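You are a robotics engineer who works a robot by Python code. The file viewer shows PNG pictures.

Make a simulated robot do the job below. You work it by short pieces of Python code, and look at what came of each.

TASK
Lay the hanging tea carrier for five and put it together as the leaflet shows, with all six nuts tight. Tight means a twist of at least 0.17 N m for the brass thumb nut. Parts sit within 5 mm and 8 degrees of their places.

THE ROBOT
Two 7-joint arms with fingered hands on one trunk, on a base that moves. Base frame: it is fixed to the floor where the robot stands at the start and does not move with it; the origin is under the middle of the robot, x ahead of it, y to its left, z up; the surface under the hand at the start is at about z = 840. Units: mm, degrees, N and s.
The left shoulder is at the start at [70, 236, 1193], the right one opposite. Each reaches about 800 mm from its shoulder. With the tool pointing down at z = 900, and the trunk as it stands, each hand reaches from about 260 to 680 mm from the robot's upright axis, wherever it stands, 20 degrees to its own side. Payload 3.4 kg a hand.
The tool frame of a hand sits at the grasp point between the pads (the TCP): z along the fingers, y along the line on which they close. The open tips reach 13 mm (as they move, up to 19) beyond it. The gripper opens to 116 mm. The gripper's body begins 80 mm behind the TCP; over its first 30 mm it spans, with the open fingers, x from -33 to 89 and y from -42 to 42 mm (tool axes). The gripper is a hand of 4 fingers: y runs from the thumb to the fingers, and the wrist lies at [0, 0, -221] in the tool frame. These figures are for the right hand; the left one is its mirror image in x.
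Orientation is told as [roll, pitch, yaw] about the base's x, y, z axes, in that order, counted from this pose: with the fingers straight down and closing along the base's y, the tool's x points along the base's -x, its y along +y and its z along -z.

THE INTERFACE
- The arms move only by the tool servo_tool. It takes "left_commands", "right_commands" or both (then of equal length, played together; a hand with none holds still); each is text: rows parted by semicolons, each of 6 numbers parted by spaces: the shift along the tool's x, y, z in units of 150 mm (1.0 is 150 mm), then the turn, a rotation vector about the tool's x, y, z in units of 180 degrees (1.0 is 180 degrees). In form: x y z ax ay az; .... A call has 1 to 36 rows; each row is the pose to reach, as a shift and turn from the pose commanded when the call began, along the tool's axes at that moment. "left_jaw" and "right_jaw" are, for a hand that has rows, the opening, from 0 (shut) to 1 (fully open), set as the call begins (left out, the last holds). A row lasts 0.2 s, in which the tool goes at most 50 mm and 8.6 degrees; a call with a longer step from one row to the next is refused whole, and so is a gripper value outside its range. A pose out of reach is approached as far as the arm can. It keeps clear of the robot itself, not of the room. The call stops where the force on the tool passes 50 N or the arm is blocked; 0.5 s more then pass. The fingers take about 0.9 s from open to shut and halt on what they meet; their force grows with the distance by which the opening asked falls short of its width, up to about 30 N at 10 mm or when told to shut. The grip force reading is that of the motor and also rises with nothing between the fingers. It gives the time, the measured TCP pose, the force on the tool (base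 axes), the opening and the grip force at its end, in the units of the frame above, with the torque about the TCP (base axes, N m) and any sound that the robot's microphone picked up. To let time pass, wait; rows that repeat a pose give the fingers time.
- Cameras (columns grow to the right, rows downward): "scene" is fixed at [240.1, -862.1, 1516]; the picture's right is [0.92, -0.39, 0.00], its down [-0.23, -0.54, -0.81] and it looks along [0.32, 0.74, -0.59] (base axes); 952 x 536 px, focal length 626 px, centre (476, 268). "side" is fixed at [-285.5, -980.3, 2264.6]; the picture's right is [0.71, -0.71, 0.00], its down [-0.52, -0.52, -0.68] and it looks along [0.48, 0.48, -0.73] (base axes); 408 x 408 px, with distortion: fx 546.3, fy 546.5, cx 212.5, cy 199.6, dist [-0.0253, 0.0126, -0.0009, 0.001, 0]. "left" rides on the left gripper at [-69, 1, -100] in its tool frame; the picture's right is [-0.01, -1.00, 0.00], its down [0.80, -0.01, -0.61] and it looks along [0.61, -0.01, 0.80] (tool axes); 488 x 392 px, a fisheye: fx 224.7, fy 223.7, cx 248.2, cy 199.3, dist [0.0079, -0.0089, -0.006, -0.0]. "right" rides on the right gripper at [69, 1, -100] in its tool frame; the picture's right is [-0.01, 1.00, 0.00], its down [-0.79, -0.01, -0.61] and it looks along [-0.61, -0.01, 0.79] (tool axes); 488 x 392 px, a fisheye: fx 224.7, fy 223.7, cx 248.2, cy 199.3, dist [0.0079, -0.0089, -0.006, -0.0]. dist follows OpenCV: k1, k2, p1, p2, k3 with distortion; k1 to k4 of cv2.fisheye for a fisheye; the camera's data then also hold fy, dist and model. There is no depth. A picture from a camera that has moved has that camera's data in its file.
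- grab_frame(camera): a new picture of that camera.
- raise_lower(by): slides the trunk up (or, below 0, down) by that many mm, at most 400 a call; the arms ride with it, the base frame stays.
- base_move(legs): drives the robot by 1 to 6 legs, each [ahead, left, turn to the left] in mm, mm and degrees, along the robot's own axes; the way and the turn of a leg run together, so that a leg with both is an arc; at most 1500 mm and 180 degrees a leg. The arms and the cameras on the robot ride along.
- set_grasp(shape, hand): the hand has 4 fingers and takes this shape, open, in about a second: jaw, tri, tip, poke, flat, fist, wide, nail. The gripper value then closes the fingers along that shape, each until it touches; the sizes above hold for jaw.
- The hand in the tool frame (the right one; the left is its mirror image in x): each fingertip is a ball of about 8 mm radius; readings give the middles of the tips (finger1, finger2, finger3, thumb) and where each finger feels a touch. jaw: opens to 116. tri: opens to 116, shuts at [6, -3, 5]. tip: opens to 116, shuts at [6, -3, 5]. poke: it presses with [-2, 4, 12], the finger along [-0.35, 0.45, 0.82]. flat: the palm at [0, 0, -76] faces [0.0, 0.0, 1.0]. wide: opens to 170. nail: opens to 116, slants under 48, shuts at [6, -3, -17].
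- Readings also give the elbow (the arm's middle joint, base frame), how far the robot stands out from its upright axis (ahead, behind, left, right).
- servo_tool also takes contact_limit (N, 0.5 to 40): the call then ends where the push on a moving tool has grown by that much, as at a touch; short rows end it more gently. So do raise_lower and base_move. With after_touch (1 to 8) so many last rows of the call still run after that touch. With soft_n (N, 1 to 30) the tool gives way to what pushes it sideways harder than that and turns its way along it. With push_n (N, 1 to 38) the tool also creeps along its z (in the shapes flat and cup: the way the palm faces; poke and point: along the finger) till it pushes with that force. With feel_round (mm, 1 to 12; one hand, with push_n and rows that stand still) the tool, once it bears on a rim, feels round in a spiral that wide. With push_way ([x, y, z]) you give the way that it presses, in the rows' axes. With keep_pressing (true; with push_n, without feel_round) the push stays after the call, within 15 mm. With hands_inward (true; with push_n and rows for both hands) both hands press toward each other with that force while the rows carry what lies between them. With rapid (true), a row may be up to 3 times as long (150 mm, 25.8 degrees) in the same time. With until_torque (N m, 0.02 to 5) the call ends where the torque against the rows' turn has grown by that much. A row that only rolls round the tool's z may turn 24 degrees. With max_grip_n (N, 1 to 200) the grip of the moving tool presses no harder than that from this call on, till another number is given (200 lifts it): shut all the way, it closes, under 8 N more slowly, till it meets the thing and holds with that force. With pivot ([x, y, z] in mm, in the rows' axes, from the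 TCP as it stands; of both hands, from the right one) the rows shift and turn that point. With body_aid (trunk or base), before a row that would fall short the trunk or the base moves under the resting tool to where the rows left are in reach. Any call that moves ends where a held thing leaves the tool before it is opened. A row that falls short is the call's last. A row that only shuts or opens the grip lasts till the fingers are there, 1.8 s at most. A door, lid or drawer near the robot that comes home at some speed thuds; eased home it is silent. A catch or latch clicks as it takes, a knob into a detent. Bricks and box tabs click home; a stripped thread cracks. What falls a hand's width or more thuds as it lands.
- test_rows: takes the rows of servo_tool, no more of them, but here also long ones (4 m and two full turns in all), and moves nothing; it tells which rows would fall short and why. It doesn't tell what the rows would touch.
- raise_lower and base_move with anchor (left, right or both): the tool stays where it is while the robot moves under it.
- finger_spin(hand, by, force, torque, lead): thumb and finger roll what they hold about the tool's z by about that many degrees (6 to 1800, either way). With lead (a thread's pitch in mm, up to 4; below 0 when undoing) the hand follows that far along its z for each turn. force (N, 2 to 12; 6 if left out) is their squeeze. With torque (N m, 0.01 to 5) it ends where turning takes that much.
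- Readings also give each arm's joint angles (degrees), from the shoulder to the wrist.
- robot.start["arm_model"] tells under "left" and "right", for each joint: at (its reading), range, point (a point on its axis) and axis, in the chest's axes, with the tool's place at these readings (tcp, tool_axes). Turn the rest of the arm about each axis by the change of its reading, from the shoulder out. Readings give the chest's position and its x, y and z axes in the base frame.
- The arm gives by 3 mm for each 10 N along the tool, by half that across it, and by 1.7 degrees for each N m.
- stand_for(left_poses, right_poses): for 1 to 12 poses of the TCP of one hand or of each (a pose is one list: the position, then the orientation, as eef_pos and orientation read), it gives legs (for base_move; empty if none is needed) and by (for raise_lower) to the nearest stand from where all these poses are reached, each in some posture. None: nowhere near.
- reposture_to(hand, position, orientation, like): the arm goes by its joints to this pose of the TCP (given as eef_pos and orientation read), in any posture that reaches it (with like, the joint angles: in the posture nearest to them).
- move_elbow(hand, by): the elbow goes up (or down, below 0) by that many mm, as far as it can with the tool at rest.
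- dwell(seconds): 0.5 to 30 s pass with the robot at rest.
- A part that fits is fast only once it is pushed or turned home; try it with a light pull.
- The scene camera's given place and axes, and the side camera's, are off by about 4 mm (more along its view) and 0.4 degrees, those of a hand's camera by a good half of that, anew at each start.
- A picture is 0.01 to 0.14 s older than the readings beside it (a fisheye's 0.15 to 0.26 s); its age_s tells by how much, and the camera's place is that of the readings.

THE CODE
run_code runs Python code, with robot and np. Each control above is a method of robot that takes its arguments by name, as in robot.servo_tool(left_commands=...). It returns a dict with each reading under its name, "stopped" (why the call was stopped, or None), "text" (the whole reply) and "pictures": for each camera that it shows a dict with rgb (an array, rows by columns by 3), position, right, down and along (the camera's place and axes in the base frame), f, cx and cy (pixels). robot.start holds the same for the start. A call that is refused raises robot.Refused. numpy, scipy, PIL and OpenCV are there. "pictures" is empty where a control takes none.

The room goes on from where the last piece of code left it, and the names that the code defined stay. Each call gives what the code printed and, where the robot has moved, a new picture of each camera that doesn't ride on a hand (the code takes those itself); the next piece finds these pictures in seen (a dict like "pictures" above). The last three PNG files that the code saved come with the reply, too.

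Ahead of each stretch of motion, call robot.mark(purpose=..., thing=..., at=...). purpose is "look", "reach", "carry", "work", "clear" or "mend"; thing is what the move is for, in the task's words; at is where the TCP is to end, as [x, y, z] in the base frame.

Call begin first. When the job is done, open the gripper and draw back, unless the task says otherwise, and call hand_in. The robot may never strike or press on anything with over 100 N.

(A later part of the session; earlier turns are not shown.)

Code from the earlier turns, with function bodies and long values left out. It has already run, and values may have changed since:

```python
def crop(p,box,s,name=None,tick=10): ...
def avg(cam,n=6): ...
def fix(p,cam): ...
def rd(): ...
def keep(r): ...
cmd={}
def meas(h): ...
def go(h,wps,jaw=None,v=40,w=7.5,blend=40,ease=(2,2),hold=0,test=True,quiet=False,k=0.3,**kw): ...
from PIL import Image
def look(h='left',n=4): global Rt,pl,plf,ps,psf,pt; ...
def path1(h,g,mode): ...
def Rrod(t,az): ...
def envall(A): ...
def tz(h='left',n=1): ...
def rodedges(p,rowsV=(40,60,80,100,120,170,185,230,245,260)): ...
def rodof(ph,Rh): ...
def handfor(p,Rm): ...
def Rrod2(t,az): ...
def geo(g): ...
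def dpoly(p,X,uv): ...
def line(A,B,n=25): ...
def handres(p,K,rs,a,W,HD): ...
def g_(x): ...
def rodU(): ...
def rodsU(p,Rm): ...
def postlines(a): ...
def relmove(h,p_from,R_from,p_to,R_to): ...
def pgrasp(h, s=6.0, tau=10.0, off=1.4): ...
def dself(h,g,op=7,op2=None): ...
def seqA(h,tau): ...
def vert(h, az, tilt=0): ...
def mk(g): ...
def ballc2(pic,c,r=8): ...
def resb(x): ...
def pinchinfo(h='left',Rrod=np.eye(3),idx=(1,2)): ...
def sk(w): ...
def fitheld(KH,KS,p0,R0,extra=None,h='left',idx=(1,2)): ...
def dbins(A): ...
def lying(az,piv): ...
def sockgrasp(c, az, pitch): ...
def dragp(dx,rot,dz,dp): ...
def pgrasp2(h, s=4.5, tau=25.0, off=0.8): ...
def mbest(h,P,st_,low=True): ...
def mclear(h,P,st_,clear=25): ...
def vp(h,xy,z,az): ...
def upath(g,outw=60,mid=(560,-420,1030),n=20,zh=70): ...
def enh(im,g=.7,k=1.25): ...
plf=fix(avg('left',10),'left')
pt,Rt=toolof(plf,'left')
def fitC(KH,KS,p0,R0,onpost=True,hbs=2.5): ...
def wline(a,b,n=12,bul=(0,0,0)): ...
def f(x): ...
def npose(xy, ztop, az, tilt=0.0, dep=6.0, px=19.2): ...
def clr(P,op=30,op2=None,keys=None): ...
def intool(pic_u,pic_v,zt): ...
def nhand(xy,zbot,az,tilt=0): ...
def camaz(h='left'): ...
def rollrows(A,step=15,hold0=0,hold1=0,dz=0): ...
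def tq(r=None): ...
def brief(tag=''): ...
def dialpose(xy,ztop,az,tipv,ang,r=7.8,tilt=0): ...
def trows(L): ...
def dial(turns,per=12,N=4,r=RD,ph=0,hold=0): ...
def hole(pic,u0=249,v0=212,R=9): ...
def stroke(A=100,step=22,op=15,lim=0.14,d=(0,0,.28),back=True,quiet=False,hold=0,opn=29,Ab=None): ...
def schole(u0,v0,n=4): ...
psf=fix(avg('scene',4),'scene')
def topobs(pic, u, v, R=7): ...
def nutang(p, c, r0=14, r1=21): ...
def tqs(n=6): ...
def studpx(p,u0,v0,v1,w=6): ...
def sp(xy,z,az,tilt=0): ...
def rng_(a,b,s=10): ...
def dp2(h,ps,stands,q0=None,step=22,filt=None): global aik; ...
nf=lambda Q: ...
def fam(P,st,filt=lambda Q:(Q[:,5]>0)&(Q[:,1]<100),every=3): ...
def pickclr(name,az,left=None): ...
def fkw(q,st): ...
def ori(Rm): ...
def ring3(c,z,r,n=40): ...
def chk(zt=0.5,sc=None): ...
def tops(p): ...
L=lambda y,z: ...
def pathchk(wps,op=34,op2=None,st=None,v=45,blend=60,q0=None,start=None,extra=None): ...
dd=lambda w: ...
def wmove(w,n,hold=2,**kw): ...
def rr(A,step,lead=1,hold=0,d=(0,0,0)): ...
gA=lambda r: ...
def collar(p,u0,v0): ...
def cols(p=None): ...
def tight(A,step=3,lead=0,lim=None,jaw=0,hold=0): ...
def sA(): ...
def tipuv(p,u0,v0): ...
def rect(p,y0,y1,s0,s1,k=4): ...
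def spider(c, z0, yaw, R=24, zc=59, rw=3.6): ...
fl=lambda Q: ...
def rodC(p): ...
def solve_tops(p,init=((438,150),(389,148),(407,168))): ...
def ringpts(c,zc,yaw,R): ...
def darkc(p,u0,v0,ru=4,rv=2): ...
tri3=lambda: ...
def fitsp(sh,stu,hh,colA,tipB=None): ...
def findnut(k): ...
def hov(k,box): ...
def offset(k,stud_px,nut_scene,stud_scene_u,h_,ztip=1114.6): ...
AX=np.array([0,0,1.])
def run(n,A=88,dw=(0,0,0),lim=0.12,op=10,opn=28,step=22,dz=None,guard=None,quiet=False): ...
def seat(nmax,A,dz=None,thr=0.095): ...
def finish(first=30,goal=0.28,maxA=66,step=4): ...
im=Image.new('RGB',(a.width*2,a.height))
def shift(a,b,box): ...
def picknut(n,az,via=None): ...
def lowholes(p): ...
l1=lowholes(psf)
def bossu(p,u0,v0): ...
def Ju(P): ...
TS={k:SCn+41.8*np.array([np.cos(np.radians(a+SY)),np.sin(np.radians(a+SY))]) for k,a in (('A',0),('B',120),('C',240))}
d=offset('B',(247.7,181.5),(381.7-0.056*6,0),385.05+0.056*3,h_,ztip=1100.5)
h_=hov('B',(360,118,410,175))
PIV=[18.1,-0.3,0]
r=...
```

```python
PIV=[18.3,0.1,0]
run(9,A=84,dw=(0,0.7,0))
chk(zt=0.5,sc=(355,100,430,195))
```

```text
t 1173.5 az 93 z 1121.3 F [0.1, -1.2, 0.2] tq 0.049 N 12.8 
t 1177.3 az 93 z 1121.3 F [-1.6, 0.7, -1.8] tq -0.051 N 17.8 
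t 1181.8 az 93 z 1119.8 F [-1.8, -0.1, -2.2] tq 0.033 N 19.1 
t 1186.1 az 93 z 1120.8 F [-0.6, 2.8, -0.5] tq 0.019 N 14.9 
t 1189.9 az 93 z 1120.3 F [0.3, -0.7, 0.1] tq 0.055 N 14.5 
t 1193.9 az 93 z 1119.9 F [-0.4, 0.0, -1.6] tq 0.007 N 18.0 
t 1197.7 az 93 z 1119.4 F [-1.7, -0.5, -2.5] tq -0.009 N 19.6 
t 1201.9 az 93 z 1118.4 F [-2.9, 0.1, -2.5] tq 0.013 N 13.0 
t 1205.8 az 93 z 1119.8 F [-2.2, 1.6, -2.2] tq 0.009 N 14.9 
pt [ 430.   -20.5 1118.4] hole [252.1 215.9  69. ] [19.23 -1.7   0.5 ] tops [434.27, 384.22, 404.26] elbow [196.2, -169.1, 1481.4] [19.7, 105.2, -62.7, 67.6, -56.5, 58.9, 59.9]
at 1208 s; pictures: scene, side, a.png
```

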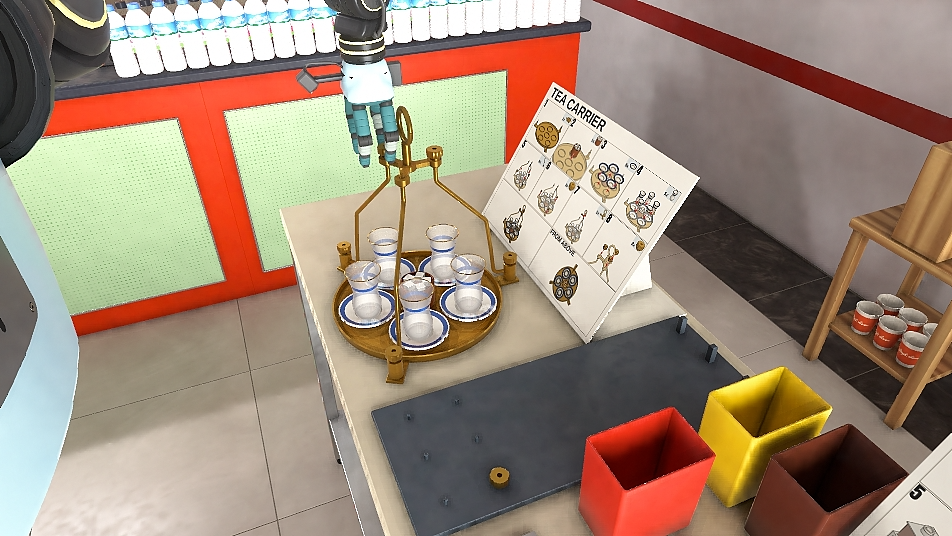

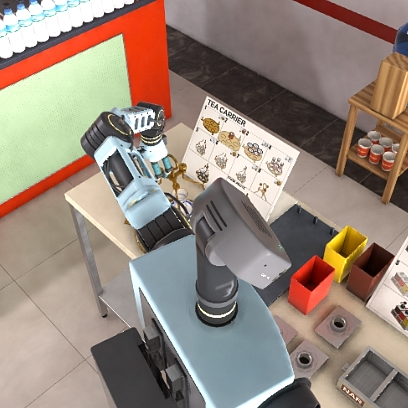

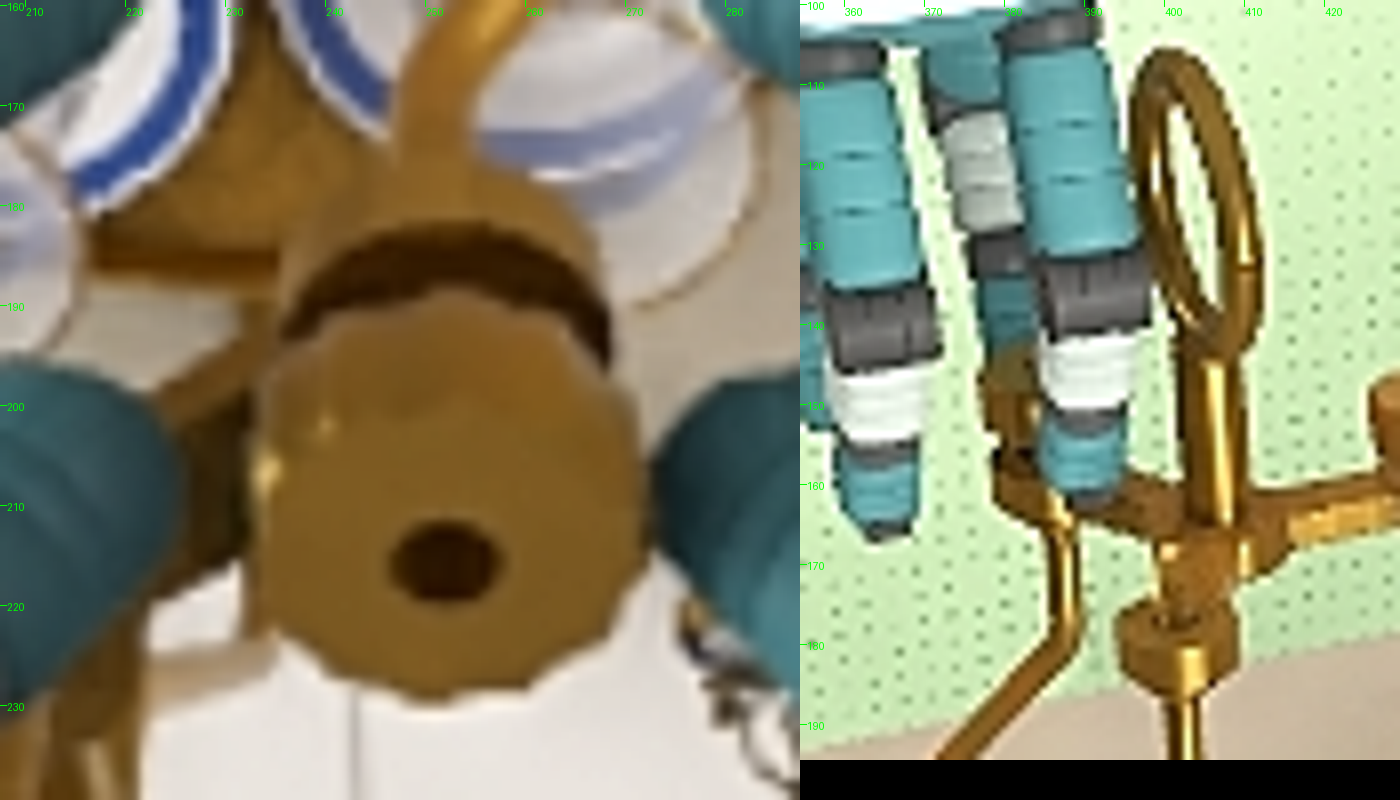

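```python
run(8,A=84,dw=(-0.5,1.1,0))
chk(zt=0.5,sc=(355,100,430,195))
```

```text
t 1209.5 az 93 z 1118.4 F [-0.6, -0.6, -1.6] tq -0.019 N 11.5 
t 1213.2 az 93 z 1118.4 F [0.0, 2.8, -2.0] tq 0.018 N 16.8 
t 1217.3 az 93 z 1117.7 F [0.6, 0.9, -2.8] tq 0.018 N 19.7 
t 1221.4 az 93 z 1118.0 F [0.1, 1.2, -2.0] tq 0.037 N 14.9 
t 1225.2 az 93 z 1118.8 F [-0.3, 1.0, -0.1] tq 0.065 N 17.9 
t 1229.1 az 93 z 1118.4 F [0.3, -1.8, -1.1] tq 0.016 N 18.9 
t 1233.3 az 93 z 1117.4 F [-0.6, -1.3, -2.9] tq 0.022 N 12.2 
t 1237.2 az 93 z 1116.8 F [-0.9, 0.2, -3.1] tq 0.046 N 16.8 
pt [ 429.3  -19.3 1117.7] hole [249.1 216.6  69. ] [19.84  0.05  0.5 ] tops [434.38, 385.08, 404.08] elbow [199.1, -167.3, 1481.2] [20.8, 104.9, -63.6, 67.2, -56.4, 59.3, 59.1]
at 1239 s; pictures: scene, side, a.png
```

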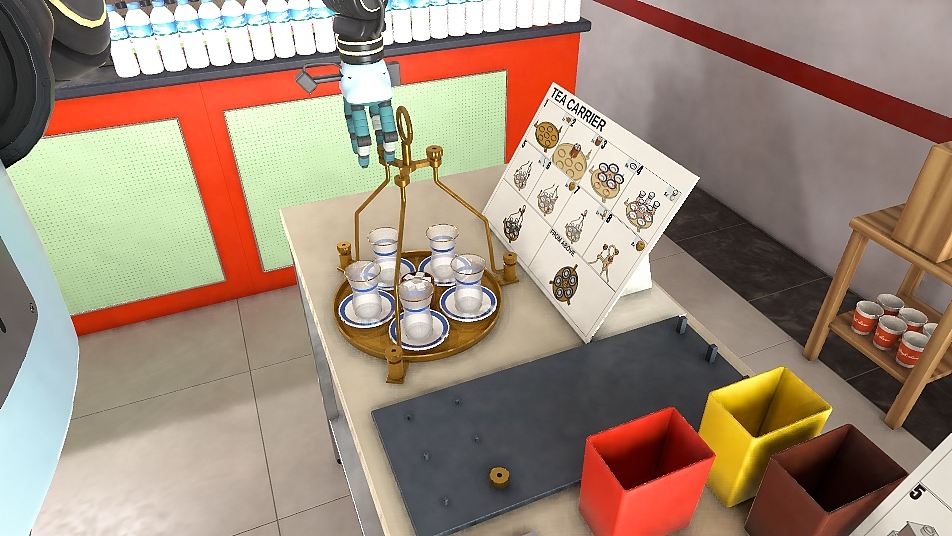

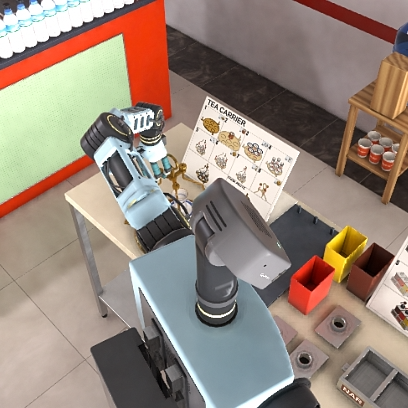

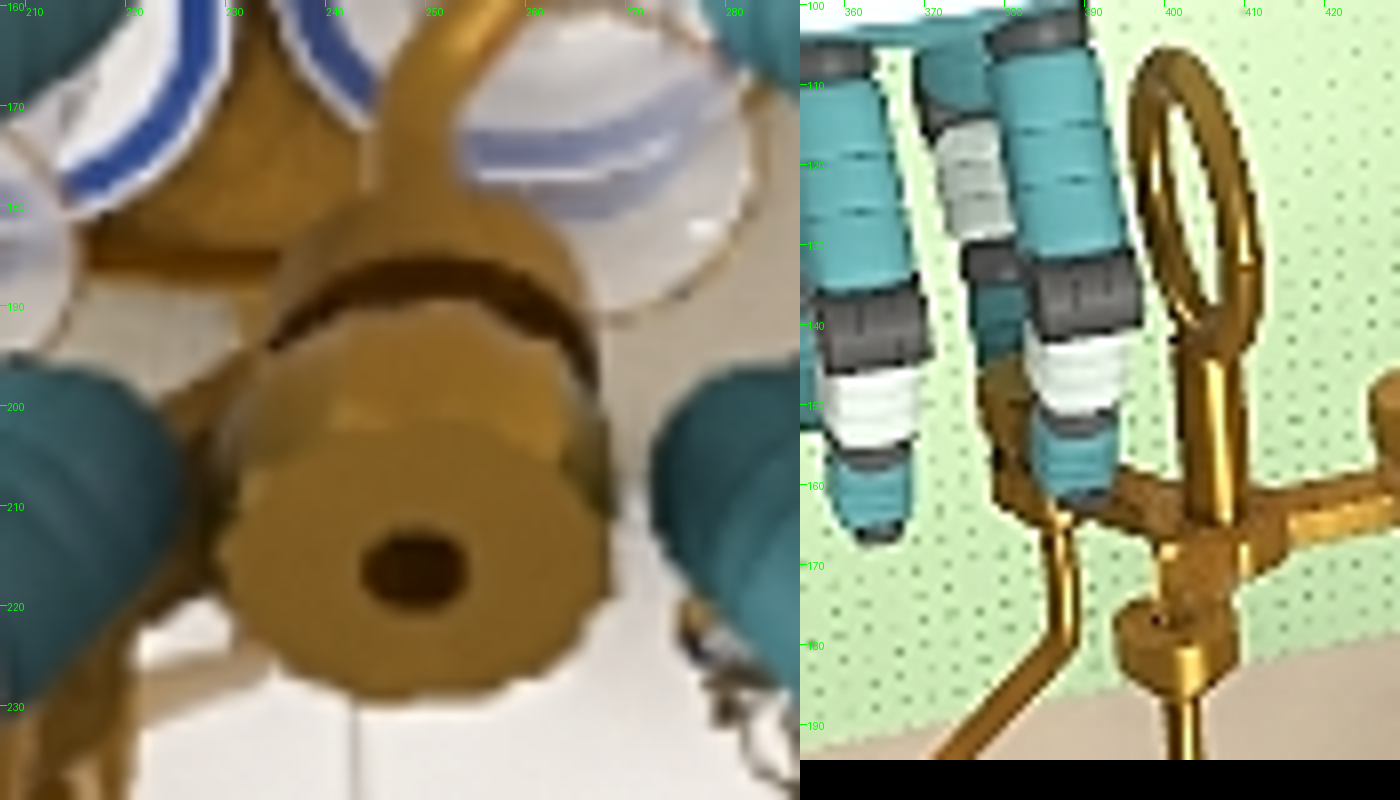

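```python
run(1,A=84,dw=(0.6,0,0))
print(seat(8,84))
chk(zt=0.3,sc=(355,100,430,195))
```

```text
t 1241.1 az 93 z 1117.6 F [-1.8, 0.3, -0.4] tq 0.043 N 15.1 
t 1244.9 az 93 z 1115.5 F [-0.6, -1.0, -2.7] tq 0.012 N 20.2 
t 1249.1 az 93 z 1116.7 F [0.1, 0.1, 0.1] tq 0.138 N 10.4 
open
pt [ 428.8  -17.4 1116.5] hole [248.9 217.6  69. ] [20.42  0.19  0.3 ] tops [434.3, 386.12, 404.16] elbow [198.2, -170.2, 1478.2] [21.7, 104.3, -64.2, 66.8, -57.3, 59.2, 59.2]
at 1251 s; pictures: scene, side, a.png
```

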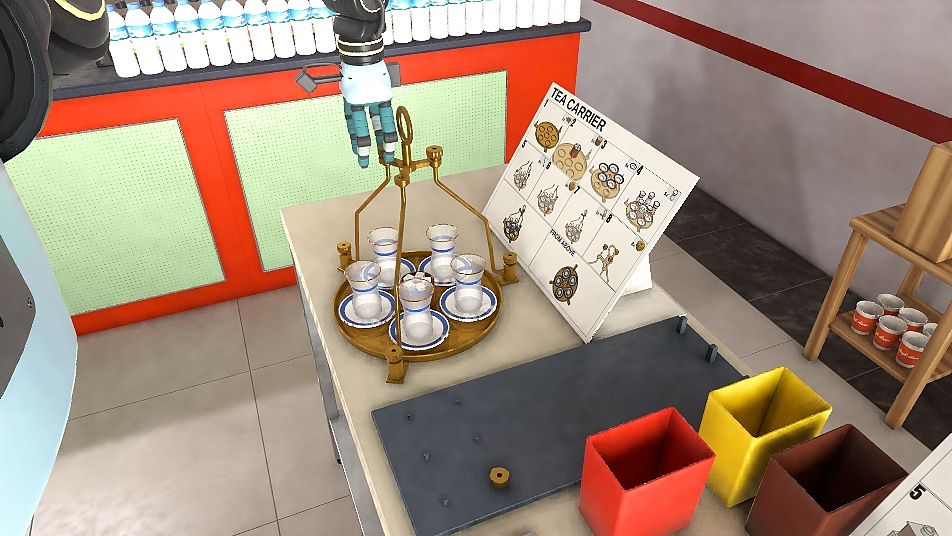

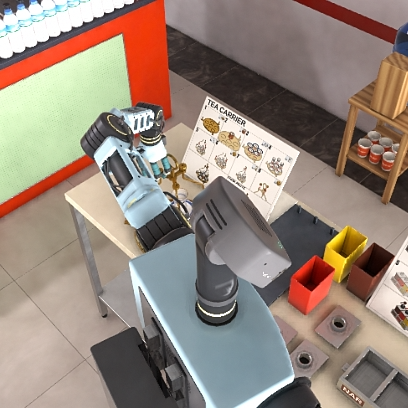

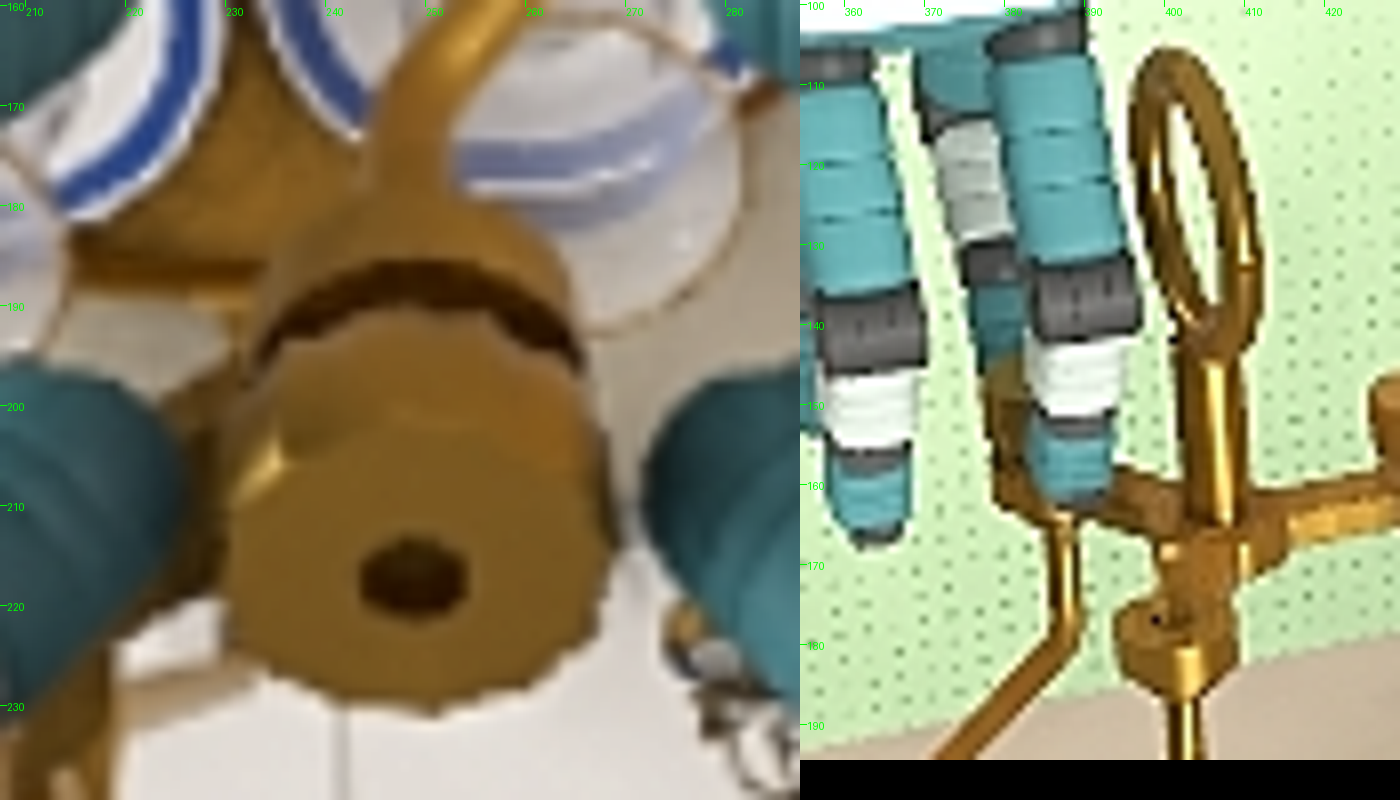

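```python
r=keep(robot.servo_tool(left_commands='; '.join(['%.5f 0 0 0 0 0'%(2.0/150)]*4))); brief('centre')
h_=chk(zt=0.3,sc=(355,100,430,195))
```

```text
centre t 1251.8 az 176.7 z 1115.5 F [-0.02, 0.24, -0.22] tq -0.024 w 27.9 N 0.0  []
pt [ 430.9  -19.3 1116.5] hole [250.2 215.5  69. ] [18.8  -0.55  0.3 ] tops [434.3, 384.83, 404.15] elbow [200.9, -168.9, 1478.9] [21.6, 103.8, -63.6, 66.3, -57.7, 59.7, 59.2]
at 1252 s; pictures: scene, side, a.png
```

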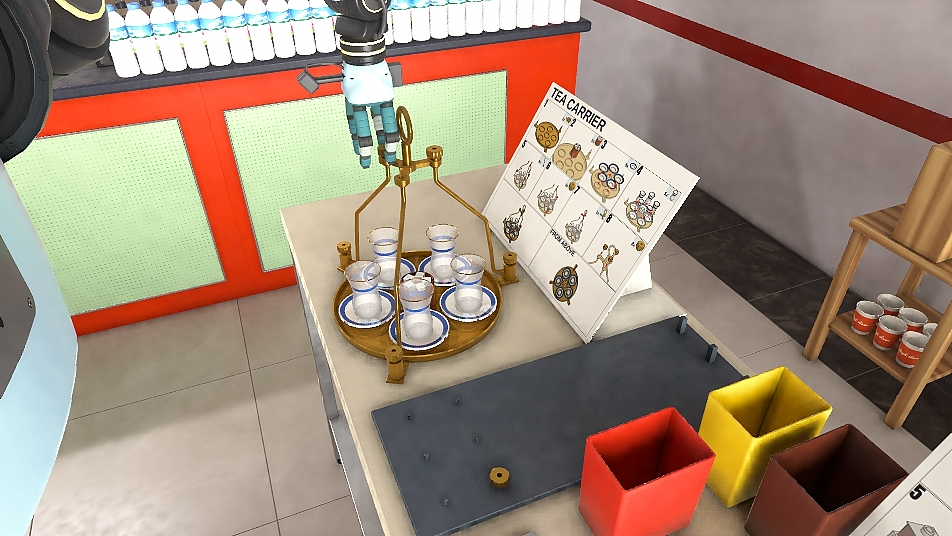

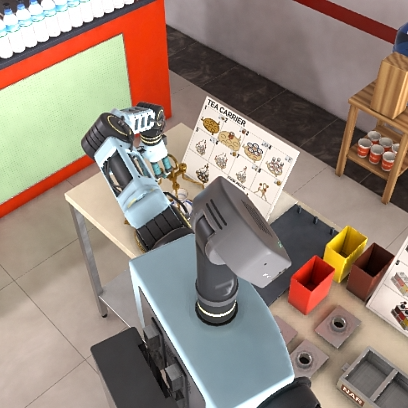

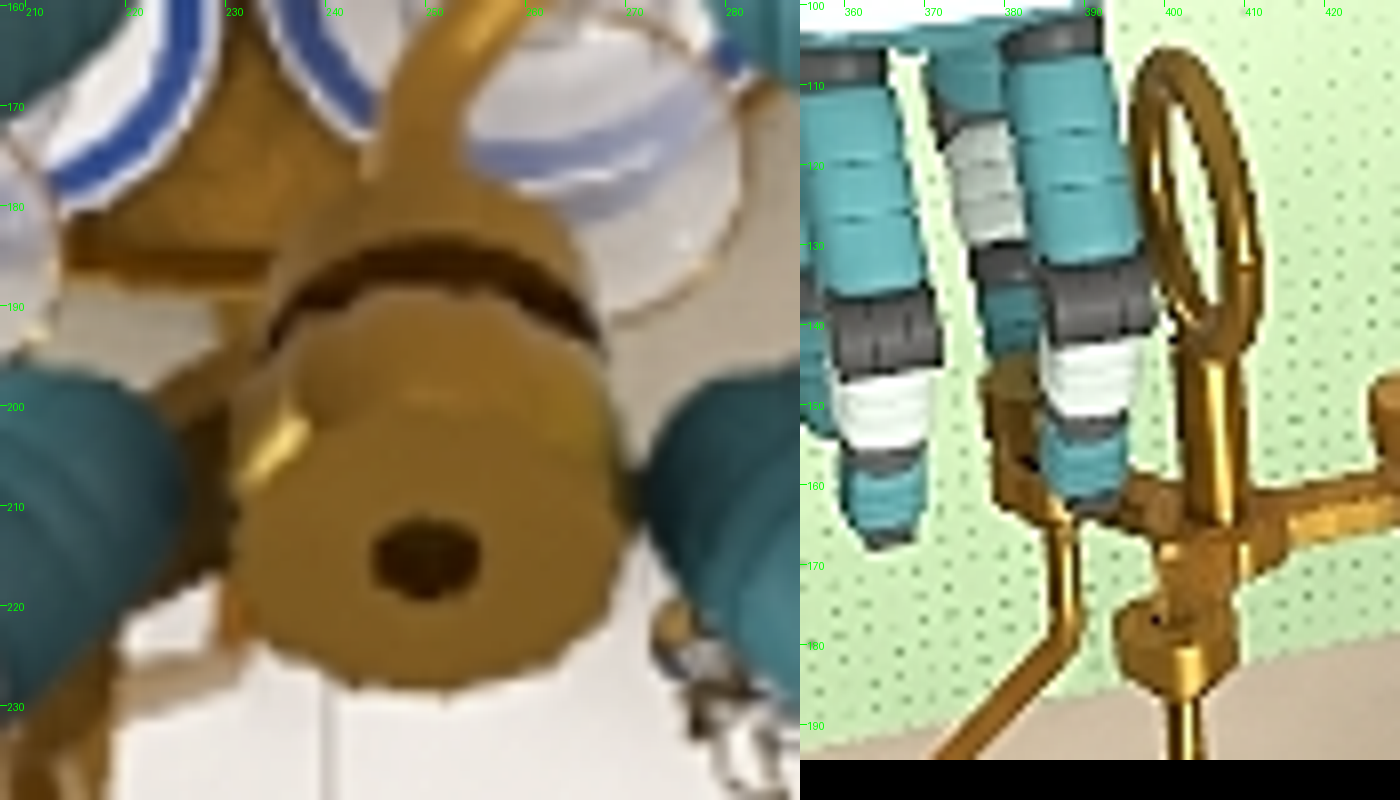

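```python
PIV=[18.6,-0.4,0]
def tight2(A,step=4,lead=0,jaw=0,cl=4):
    a=[0]*lead+list(np.linspace(0,A,int(np.ceil(abs(A)/step))+1)[1:])
    r=keep(robot.servo_tool(left_commands='; '.join('0 0 0 %.5f %.5f %.5f'%tuple(AX*v/180) for v in a),pivot=PIV,left_jaw=jaw,contact_limit=cl)); brief('tight'); cmd.clear(); return r
def finish2(first=16,goal=0.27,maxA=76):
    tot=0; A=first; t_=0; ims=[]
    r=keep(robot.servo_tool(left_commands='0 0 0 0 0 0; 0 0 0 0 0 0',left_jaw=8/116)); brief('grip')
    while A>=4:
        r=tight2(A); tot+=A; t_=tq(); F=np.linalg.norm(r['left_ft_force'][:2])
        p_=fix(avg('left',1),'left'); ims.append(crop(p_,(223,180,273,235),7)); h_=hole(p_,249,216,10); print('   hole',h_)
        if r['stopped'] or t_>goal-0.015 or F>5 or h_ is None or abs(h_[1]-215.5)>3.5: break
        A=min(float(np.clip((goal+0.01-t_)/0.005,8,16)),maxA-tot)
    im=Image.new('RGB',(350*len(ims),385)); [im.paste(a,(350*i,0)) for i,a in enumerate(ims)]; im.save('a.png')
    return t_,tot
print(finish2())
```

```text
grip t 1257.2 az 176.6 z 1115.1 F [-2.18, 1.1, -0.25] tq -0.039 w 15.1 N 22.0  []
tight t 1259.0 az 161.3 z 1117.2 F [-1.8, -1.2, -2.1] tq 0.171 w 14.9 N 30.2  []
   hole (np.float64(248.63184777165748), np.float64(216.24096144216324), np.int64(63))
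tight t 1261.3 az 153.9 z 1116.7 F [9.4, -4.1, 0.4] tq -0.094 w 14.1 N 30.4 STOP stopped in row 4 (left hand): the force on the tool changed by as much []
   hole None
(-0.094, 32.0)
at 1262 s; pictures: scene, side, a.png
```

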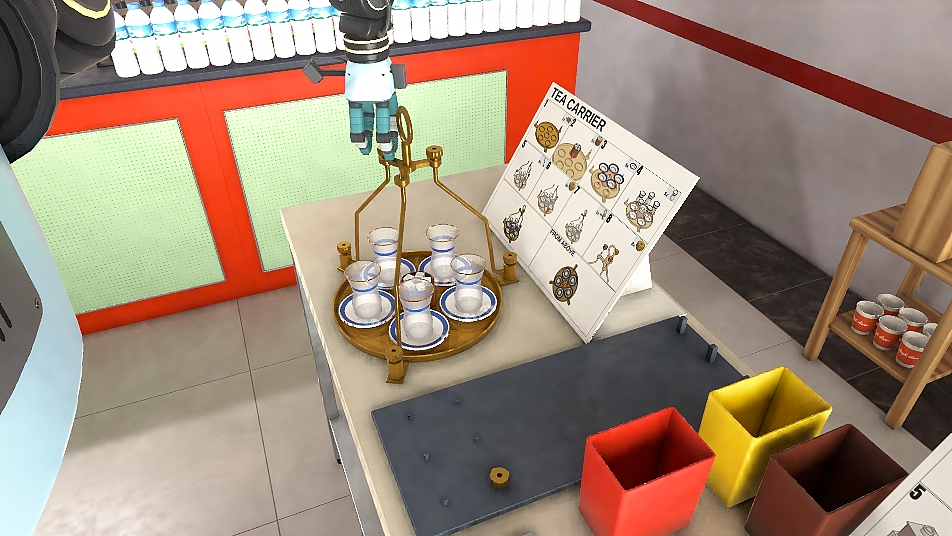

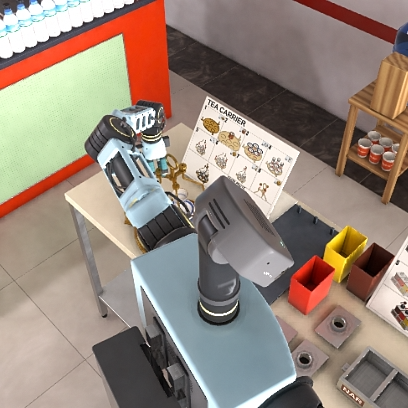

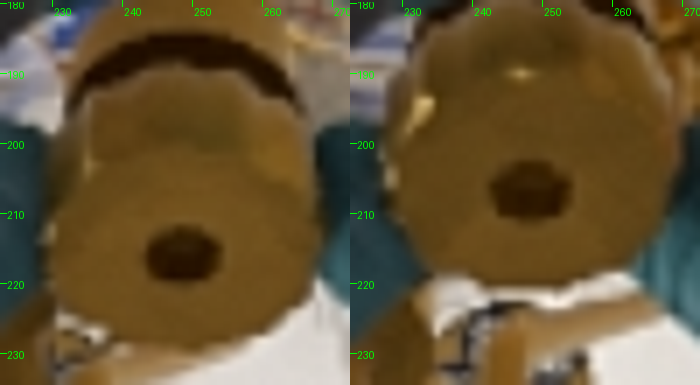

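```python
r=keep(robot.servo_tool(left_commands='0 0 0 0 0 0; 0 0 0 0 0 0; 0 0 0 0 0 0; 0 0 0 0 0 0',left_jaw=28/116)); brief('open'); cmd.clear()
r=keep(robot.dwell(seconds=0.6)); brief('rest')
look('left',3); h_=hole(plf,249,213,12); print(pt,h_,intool(h_[0],h_[1],0.3)); print(lowholes(psf)-l1)
im=Image.new('RGB',(1400,800)); im.paste(crop(plf,(208,160,288,240),10),(0,0)); im.paste(crop(psf,(355,100,455,195),6),(800,0)); im.save('a.png')
```

```text
open t 1267.3 az 154.5 z 1119.3 F [0.99, -0.66, -0.19] tq -0.016 w 28.3 N 0.0  []
rest t 1267.9 az 154.4 z 1119.0 F [0.32, 0.02, -0.11] tq 0.007 w 28.3 N 0.0  []
Traceback (most recent call last):
  File "code329", line 3, in <module>
    look('left',3); h_=hole(plf,249,213,12); print(pt,h_,intool(h_[0],h_[1],0.3)); print(lowholes(psf)-l1)
                                                                ~~^^^
TypeError: 'NoneType' object is not subscriptable
at 1268 s; pictures: scene, side
```

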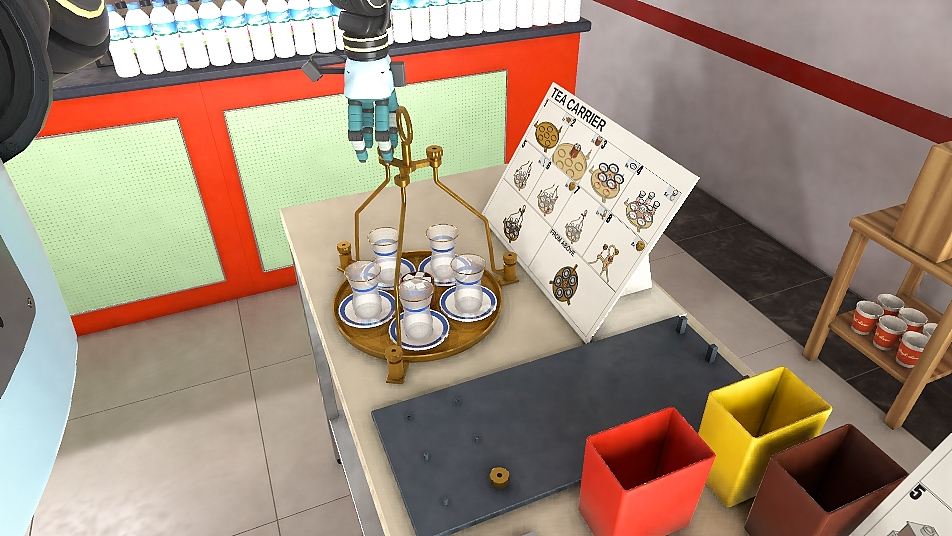

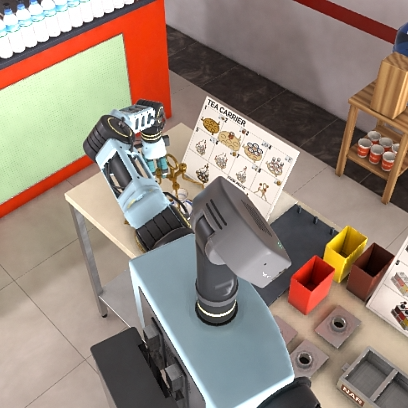

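```python
print(pt,meas('left')[0],(lowholes(psf)-l1).round(2).tolist(),hole(plf,249,206,10),rd()['chest position'],rd()['left_joint angles'])
im=Image.new('RGB',(1400,800)); im.paste(crop(plf,(208,160,288,240),10),(0,0)); im.paste(crop(psf,(355,100,455,195),6),(800,0)); im.save('a.png')
```

```text
[ 438.16303311  -12.86623715 1119.72861762] [ 437.8  -14.6 1119. ] [[-0.03, -0.0], [-0.01, -0.03], [-0.0, 0.01]] (np.float64(248.58092026973424), np.float64(204.5965886552955), np.int64(68)) [4.6, -638.7, 1436.6] [23.0, 102.0, -62.4, 63.1, -59.0, 62.0, 36.0]
at 1268 s; pictures: a.png
```

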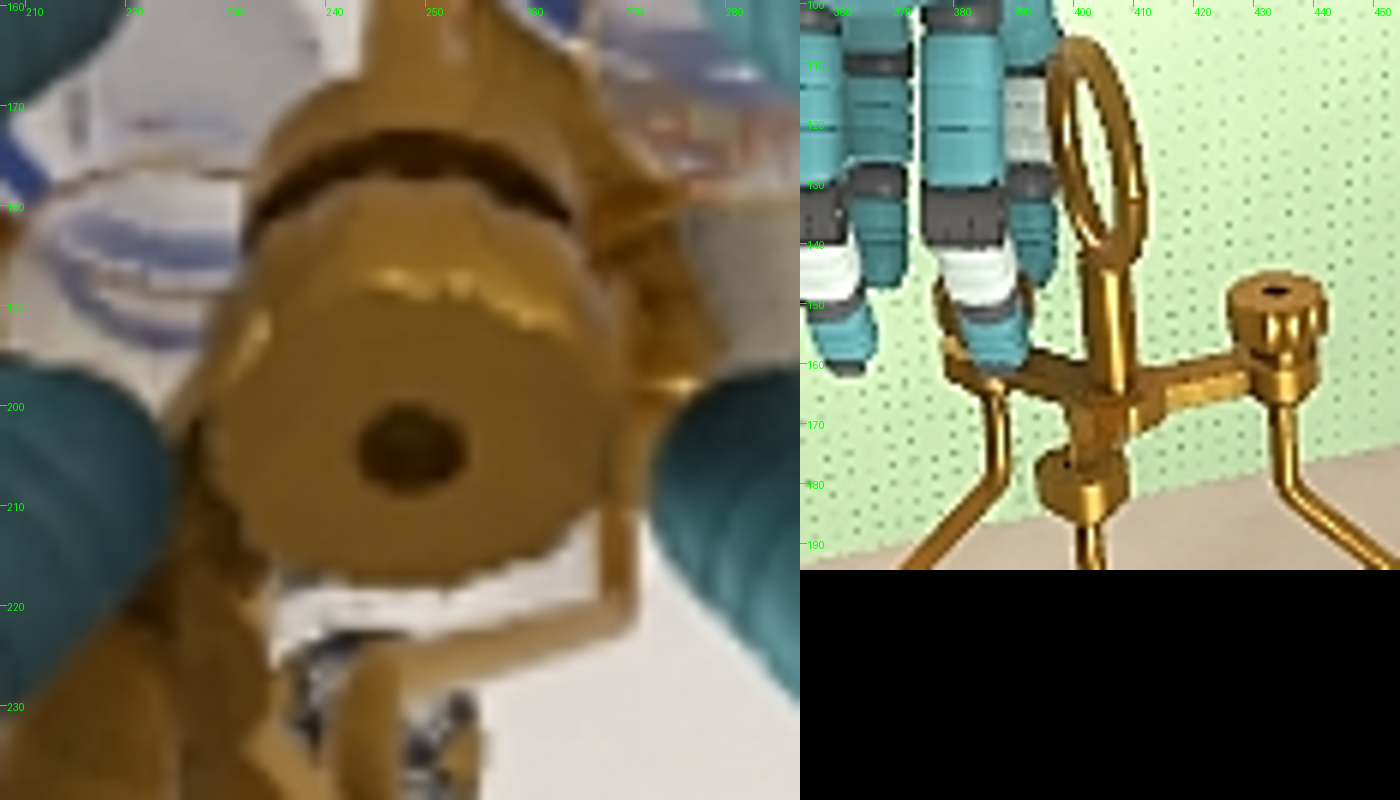

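```python
h_=hole(plf,249,205,10); zt=0.5*(pt[2]+meas('left')[0][2])-1116.0; t_=intool(h_[0],h_[1],zt); print(t_)
robot.mark(purpose='mend',thing='brass thumb nut on top, left stud',at=sp(TS['B'],1116,120)[0].tolist())
p,Rm=meas('left'); nw=p+Rm@t_; R2=vert('left',120); cmd.clear()
go('left',[(nw-Rm@[17,0,1.5],Rm),(nw-R2@[18.6,0,0.3],R2)],v=4,w=8,blend=3,ease=(0,1),hold=4)
h_=chk(zt=0.3,sc=(355,100,430,195))
```

```text
[13.02804143  0.4185026   3.36430881]
t 1270.8  | pos [436.8, -3.5, 1114.7] ori [0.3, 0.0, 120.0] F [0.1, 0.0, 0.0] T [-0.05, -0.01, 0.0] w 28.3 grip 0.0 q [ 24.  99. -62.  58. -61.  64.  -1.]
      left_mean force: [0.0, 0.16, -0.15]
Traceback (most recent call last):
  File "code331", line 5, in <module>
    h_=chk(zt=0.3,sc=(355,100,430,195))
  File "code261", line 3, in chk
    look('left',2); h_=hole(plf,249,214); print('pt',pt.round(1),'hole',np.round(h_,1),intool(h_[0],h_[1],zt).round(2),'tops',tops(psf),'elbow',rd()['left_elbow'],rd()['left_joint angles'])
                                                                        ~~~~~~~~^^^^^^
TypeError: unsupported operand type(s) for *: 'NoneType' and 'float'
at 1271 s; pictures: scene, side
```

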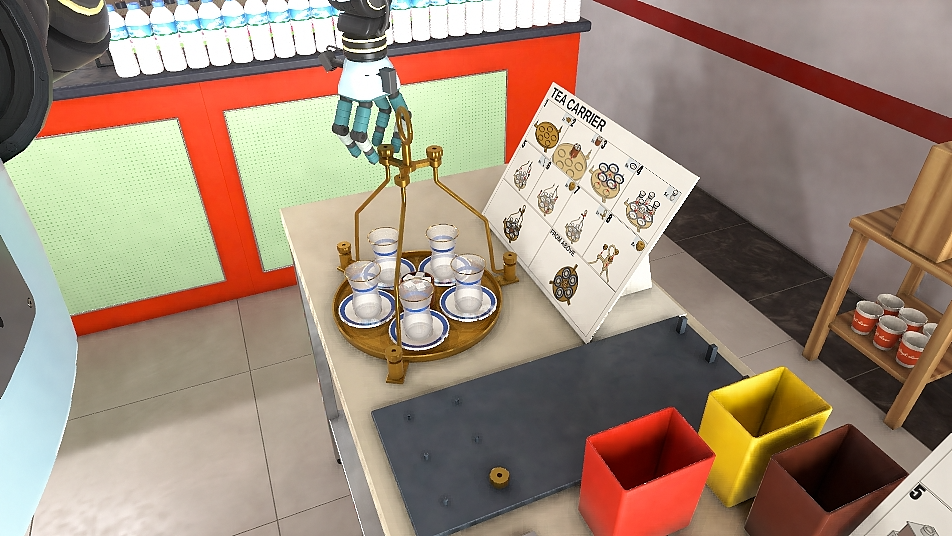

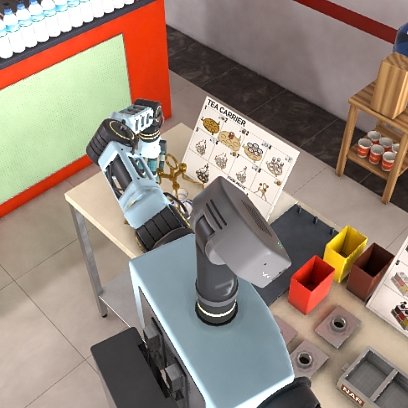

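```python
print(pt,meas('left')[0],[hole(plf,249,v,9) for v in (212,216,220)])
im=Image.new('RGB',(1400,800)); im.paste(crop(plf,(208,160,288,240),10),(0,0)); im.paste(crop(psf,(355,100,455,195),6),(800,0)); im.save('a.png')
```

```text
[ 436.80255874   -2.39134682 1115.0297807 ] [ 436.8   -3.5 1114.7] [None, (np.float64(250.13468414779499), np.float64(220.81062110978678), np.int64(59)), (np.float64(250.13261888814466), np.float64(220.81018084393838), np.int64(59))]
at 1271 s; pictures: a.png
```

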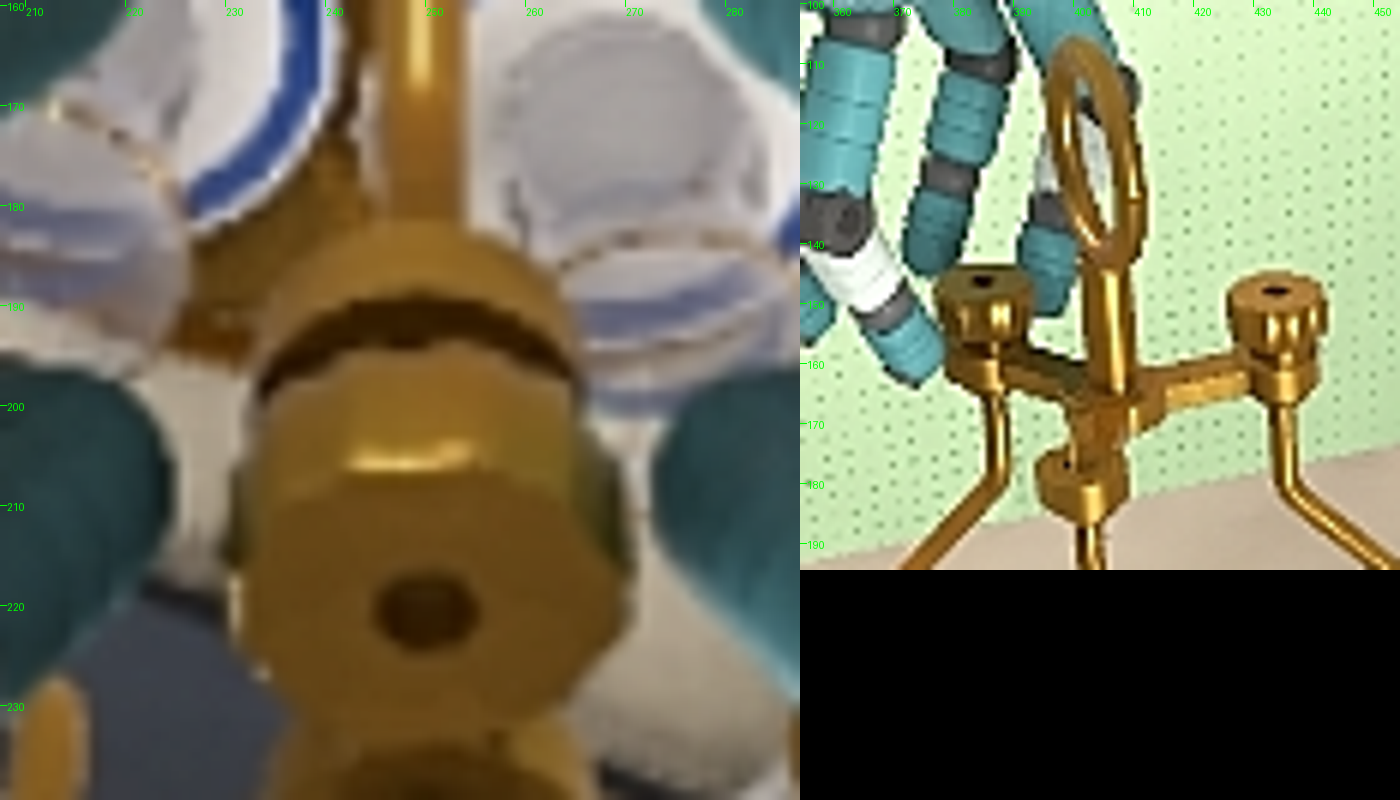

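```python
def centre(ztop,xt=18.6,tol=0.45):
    h_=hole(plf,249,216,10) or hole(plf,249,220,10) or hole(plf,249,210,10); zt=0.5*(pt[2]+meas('left')[0][2])-ztop; t_=intool(h_[0],h_[1],zt); d=t_-[xt,0.1,0.3]; print('nut in tool',t_.round(2),np.round(h_,1))
    if np.abs(d[:2]).max()<tol: return True
    r=keep(robot.servo_tool(left_commands='; '.join(['%.5f %.5f %.5f 0 0 0'%tuple(d/150)]*5))); cmd.clear(); look('left',2)
    h_=hole(plf,249,216,10); zt=0.5*(pt[2]+meas('left')[0][2])-ztop; print('now',intool(h_[0],h_[1],zt).round(2),np.round(h_,1),pt); return False
centre(1116.0)
crop(plf,(208,160,288,240),10,'a.png')
```

```text
nut in tool [21.7  -0.56 -1.14] [250.1 220.8  59. ]
now [19.26  0.46 -0.66] [248.5 217.2  64. ] [ 440.09294279   -4.93058411 1115.28428747]
at 1272 s; pictures: scene, side, a.png
```

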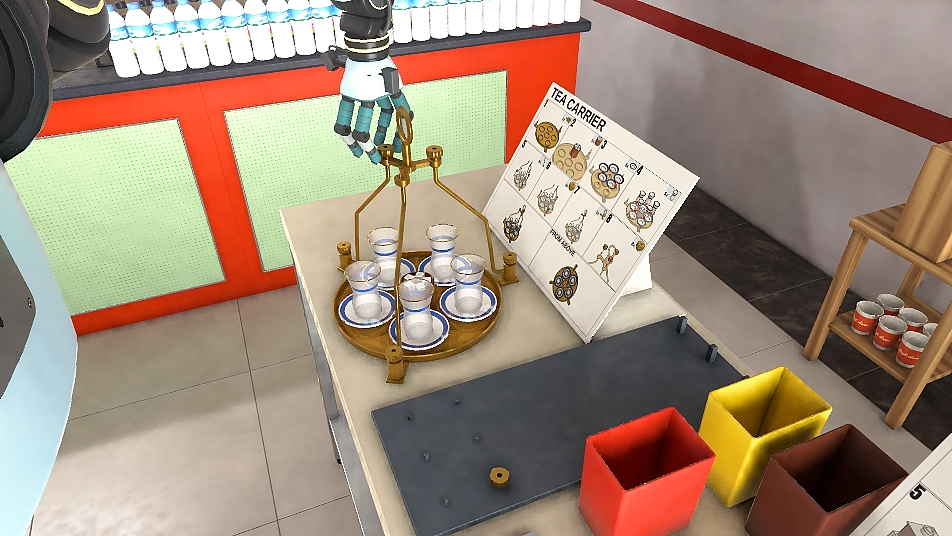

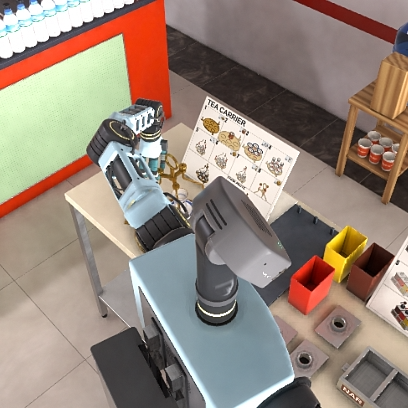

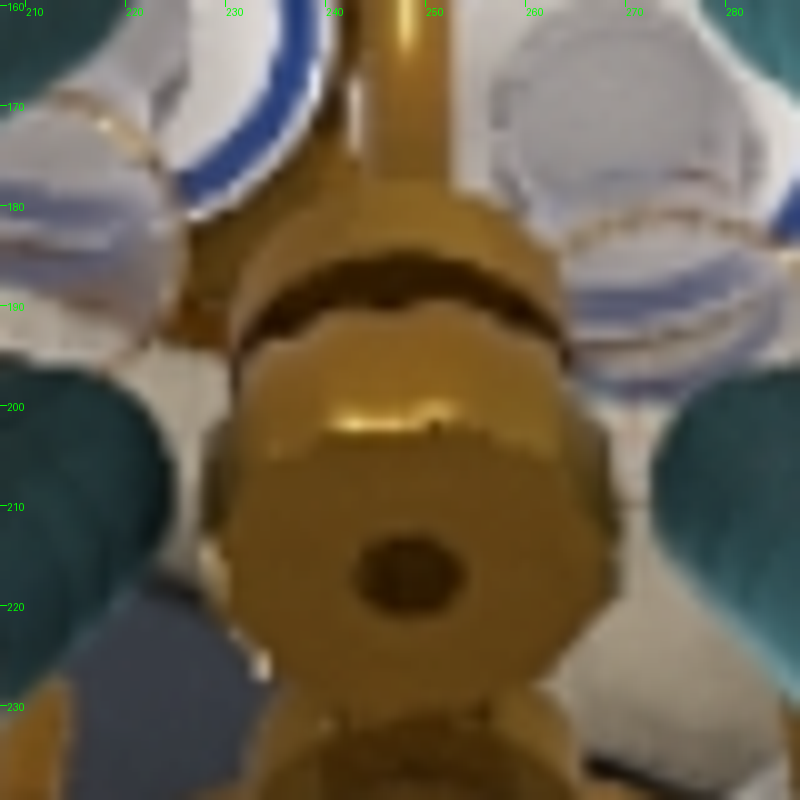

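```python
PIV=[19.0,0.3,0]
robot.mark(purpose='work',thing='brass thumb nut on top, left stud',at=sp(TS['B'],1116,95)[0].tolist())
def finish3(segs,goal=0.25):
    r=keep(robot.servo_tool(left_commands='0 0 0 0 0 0; 0 0 0 0 0 0',left_jaw=8/116)); brief('grip'); out=[]
    for A in segs:
        r=tight2(A,step=4); t_=tq(); F=np.linalg.norm(r['left_ft_force'][:2]); out.append(t_)
        if r['stopped'] or t_>goal or F>5: break
    r=keep(robot.servo_tool(left_commands='0 0 0 0 0 0; 0 0 0 0 0 0; 0 0 0 0 0 0',left_jaw=28/116)); brief('open'); cmd.clear(); return out
b4=plf; print(finish3([12,8,8]))
look('left',2); print(pt,(lowholes(psf)-l1).round(2).tolist(),hole(plf,249,216,10))
im=Image.new('RGB',(1600,800)); im.paste(crop(b4,(208,160,288,240),10),(0,0)); im.paste(crop(plf,(208,160,288,240),10),(800,0)); im.save('a.png')
```

```text
grip t 1277.2 az 120.1 z 1115.3 F [-0.33, -0.26, -0.49] tq 0.028 w 14.0 N 17.8  []
tight t 1279.1 az 108.2 z 1116.2 F [0.0, -0.7, -2.3] tq 0.244 w 13.9 N 30.4  []
tight t 1280.3 az 100.6 z 1115.0 F [-1.8, -1.3, -2.3] tq 0.238 w 13.9 N 30.0  []
tight t 1281.6 az 92.5 z 1114.6 F [-1.2, -0.9, -0.4] tq 0.313 w 13.9 N 30.3  []
open t 1283.5 az 91.9 z 1115.8 F [-0.49, 0.25, -0.14] tq 0.039 w 27.5 N 0.1  []
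[0.244, 0.238, 0.313]
[ 449.87109831   -2.99684999 1115.59922075] [[-0.03, -0.0], [-0.04, -0.01], [-0.04, 0.02]] (np.float64(247.45886799960212), np.float64(217.05898736695514), np.int64(65))
at 1284 s; pictures: scene, side, a.png
```

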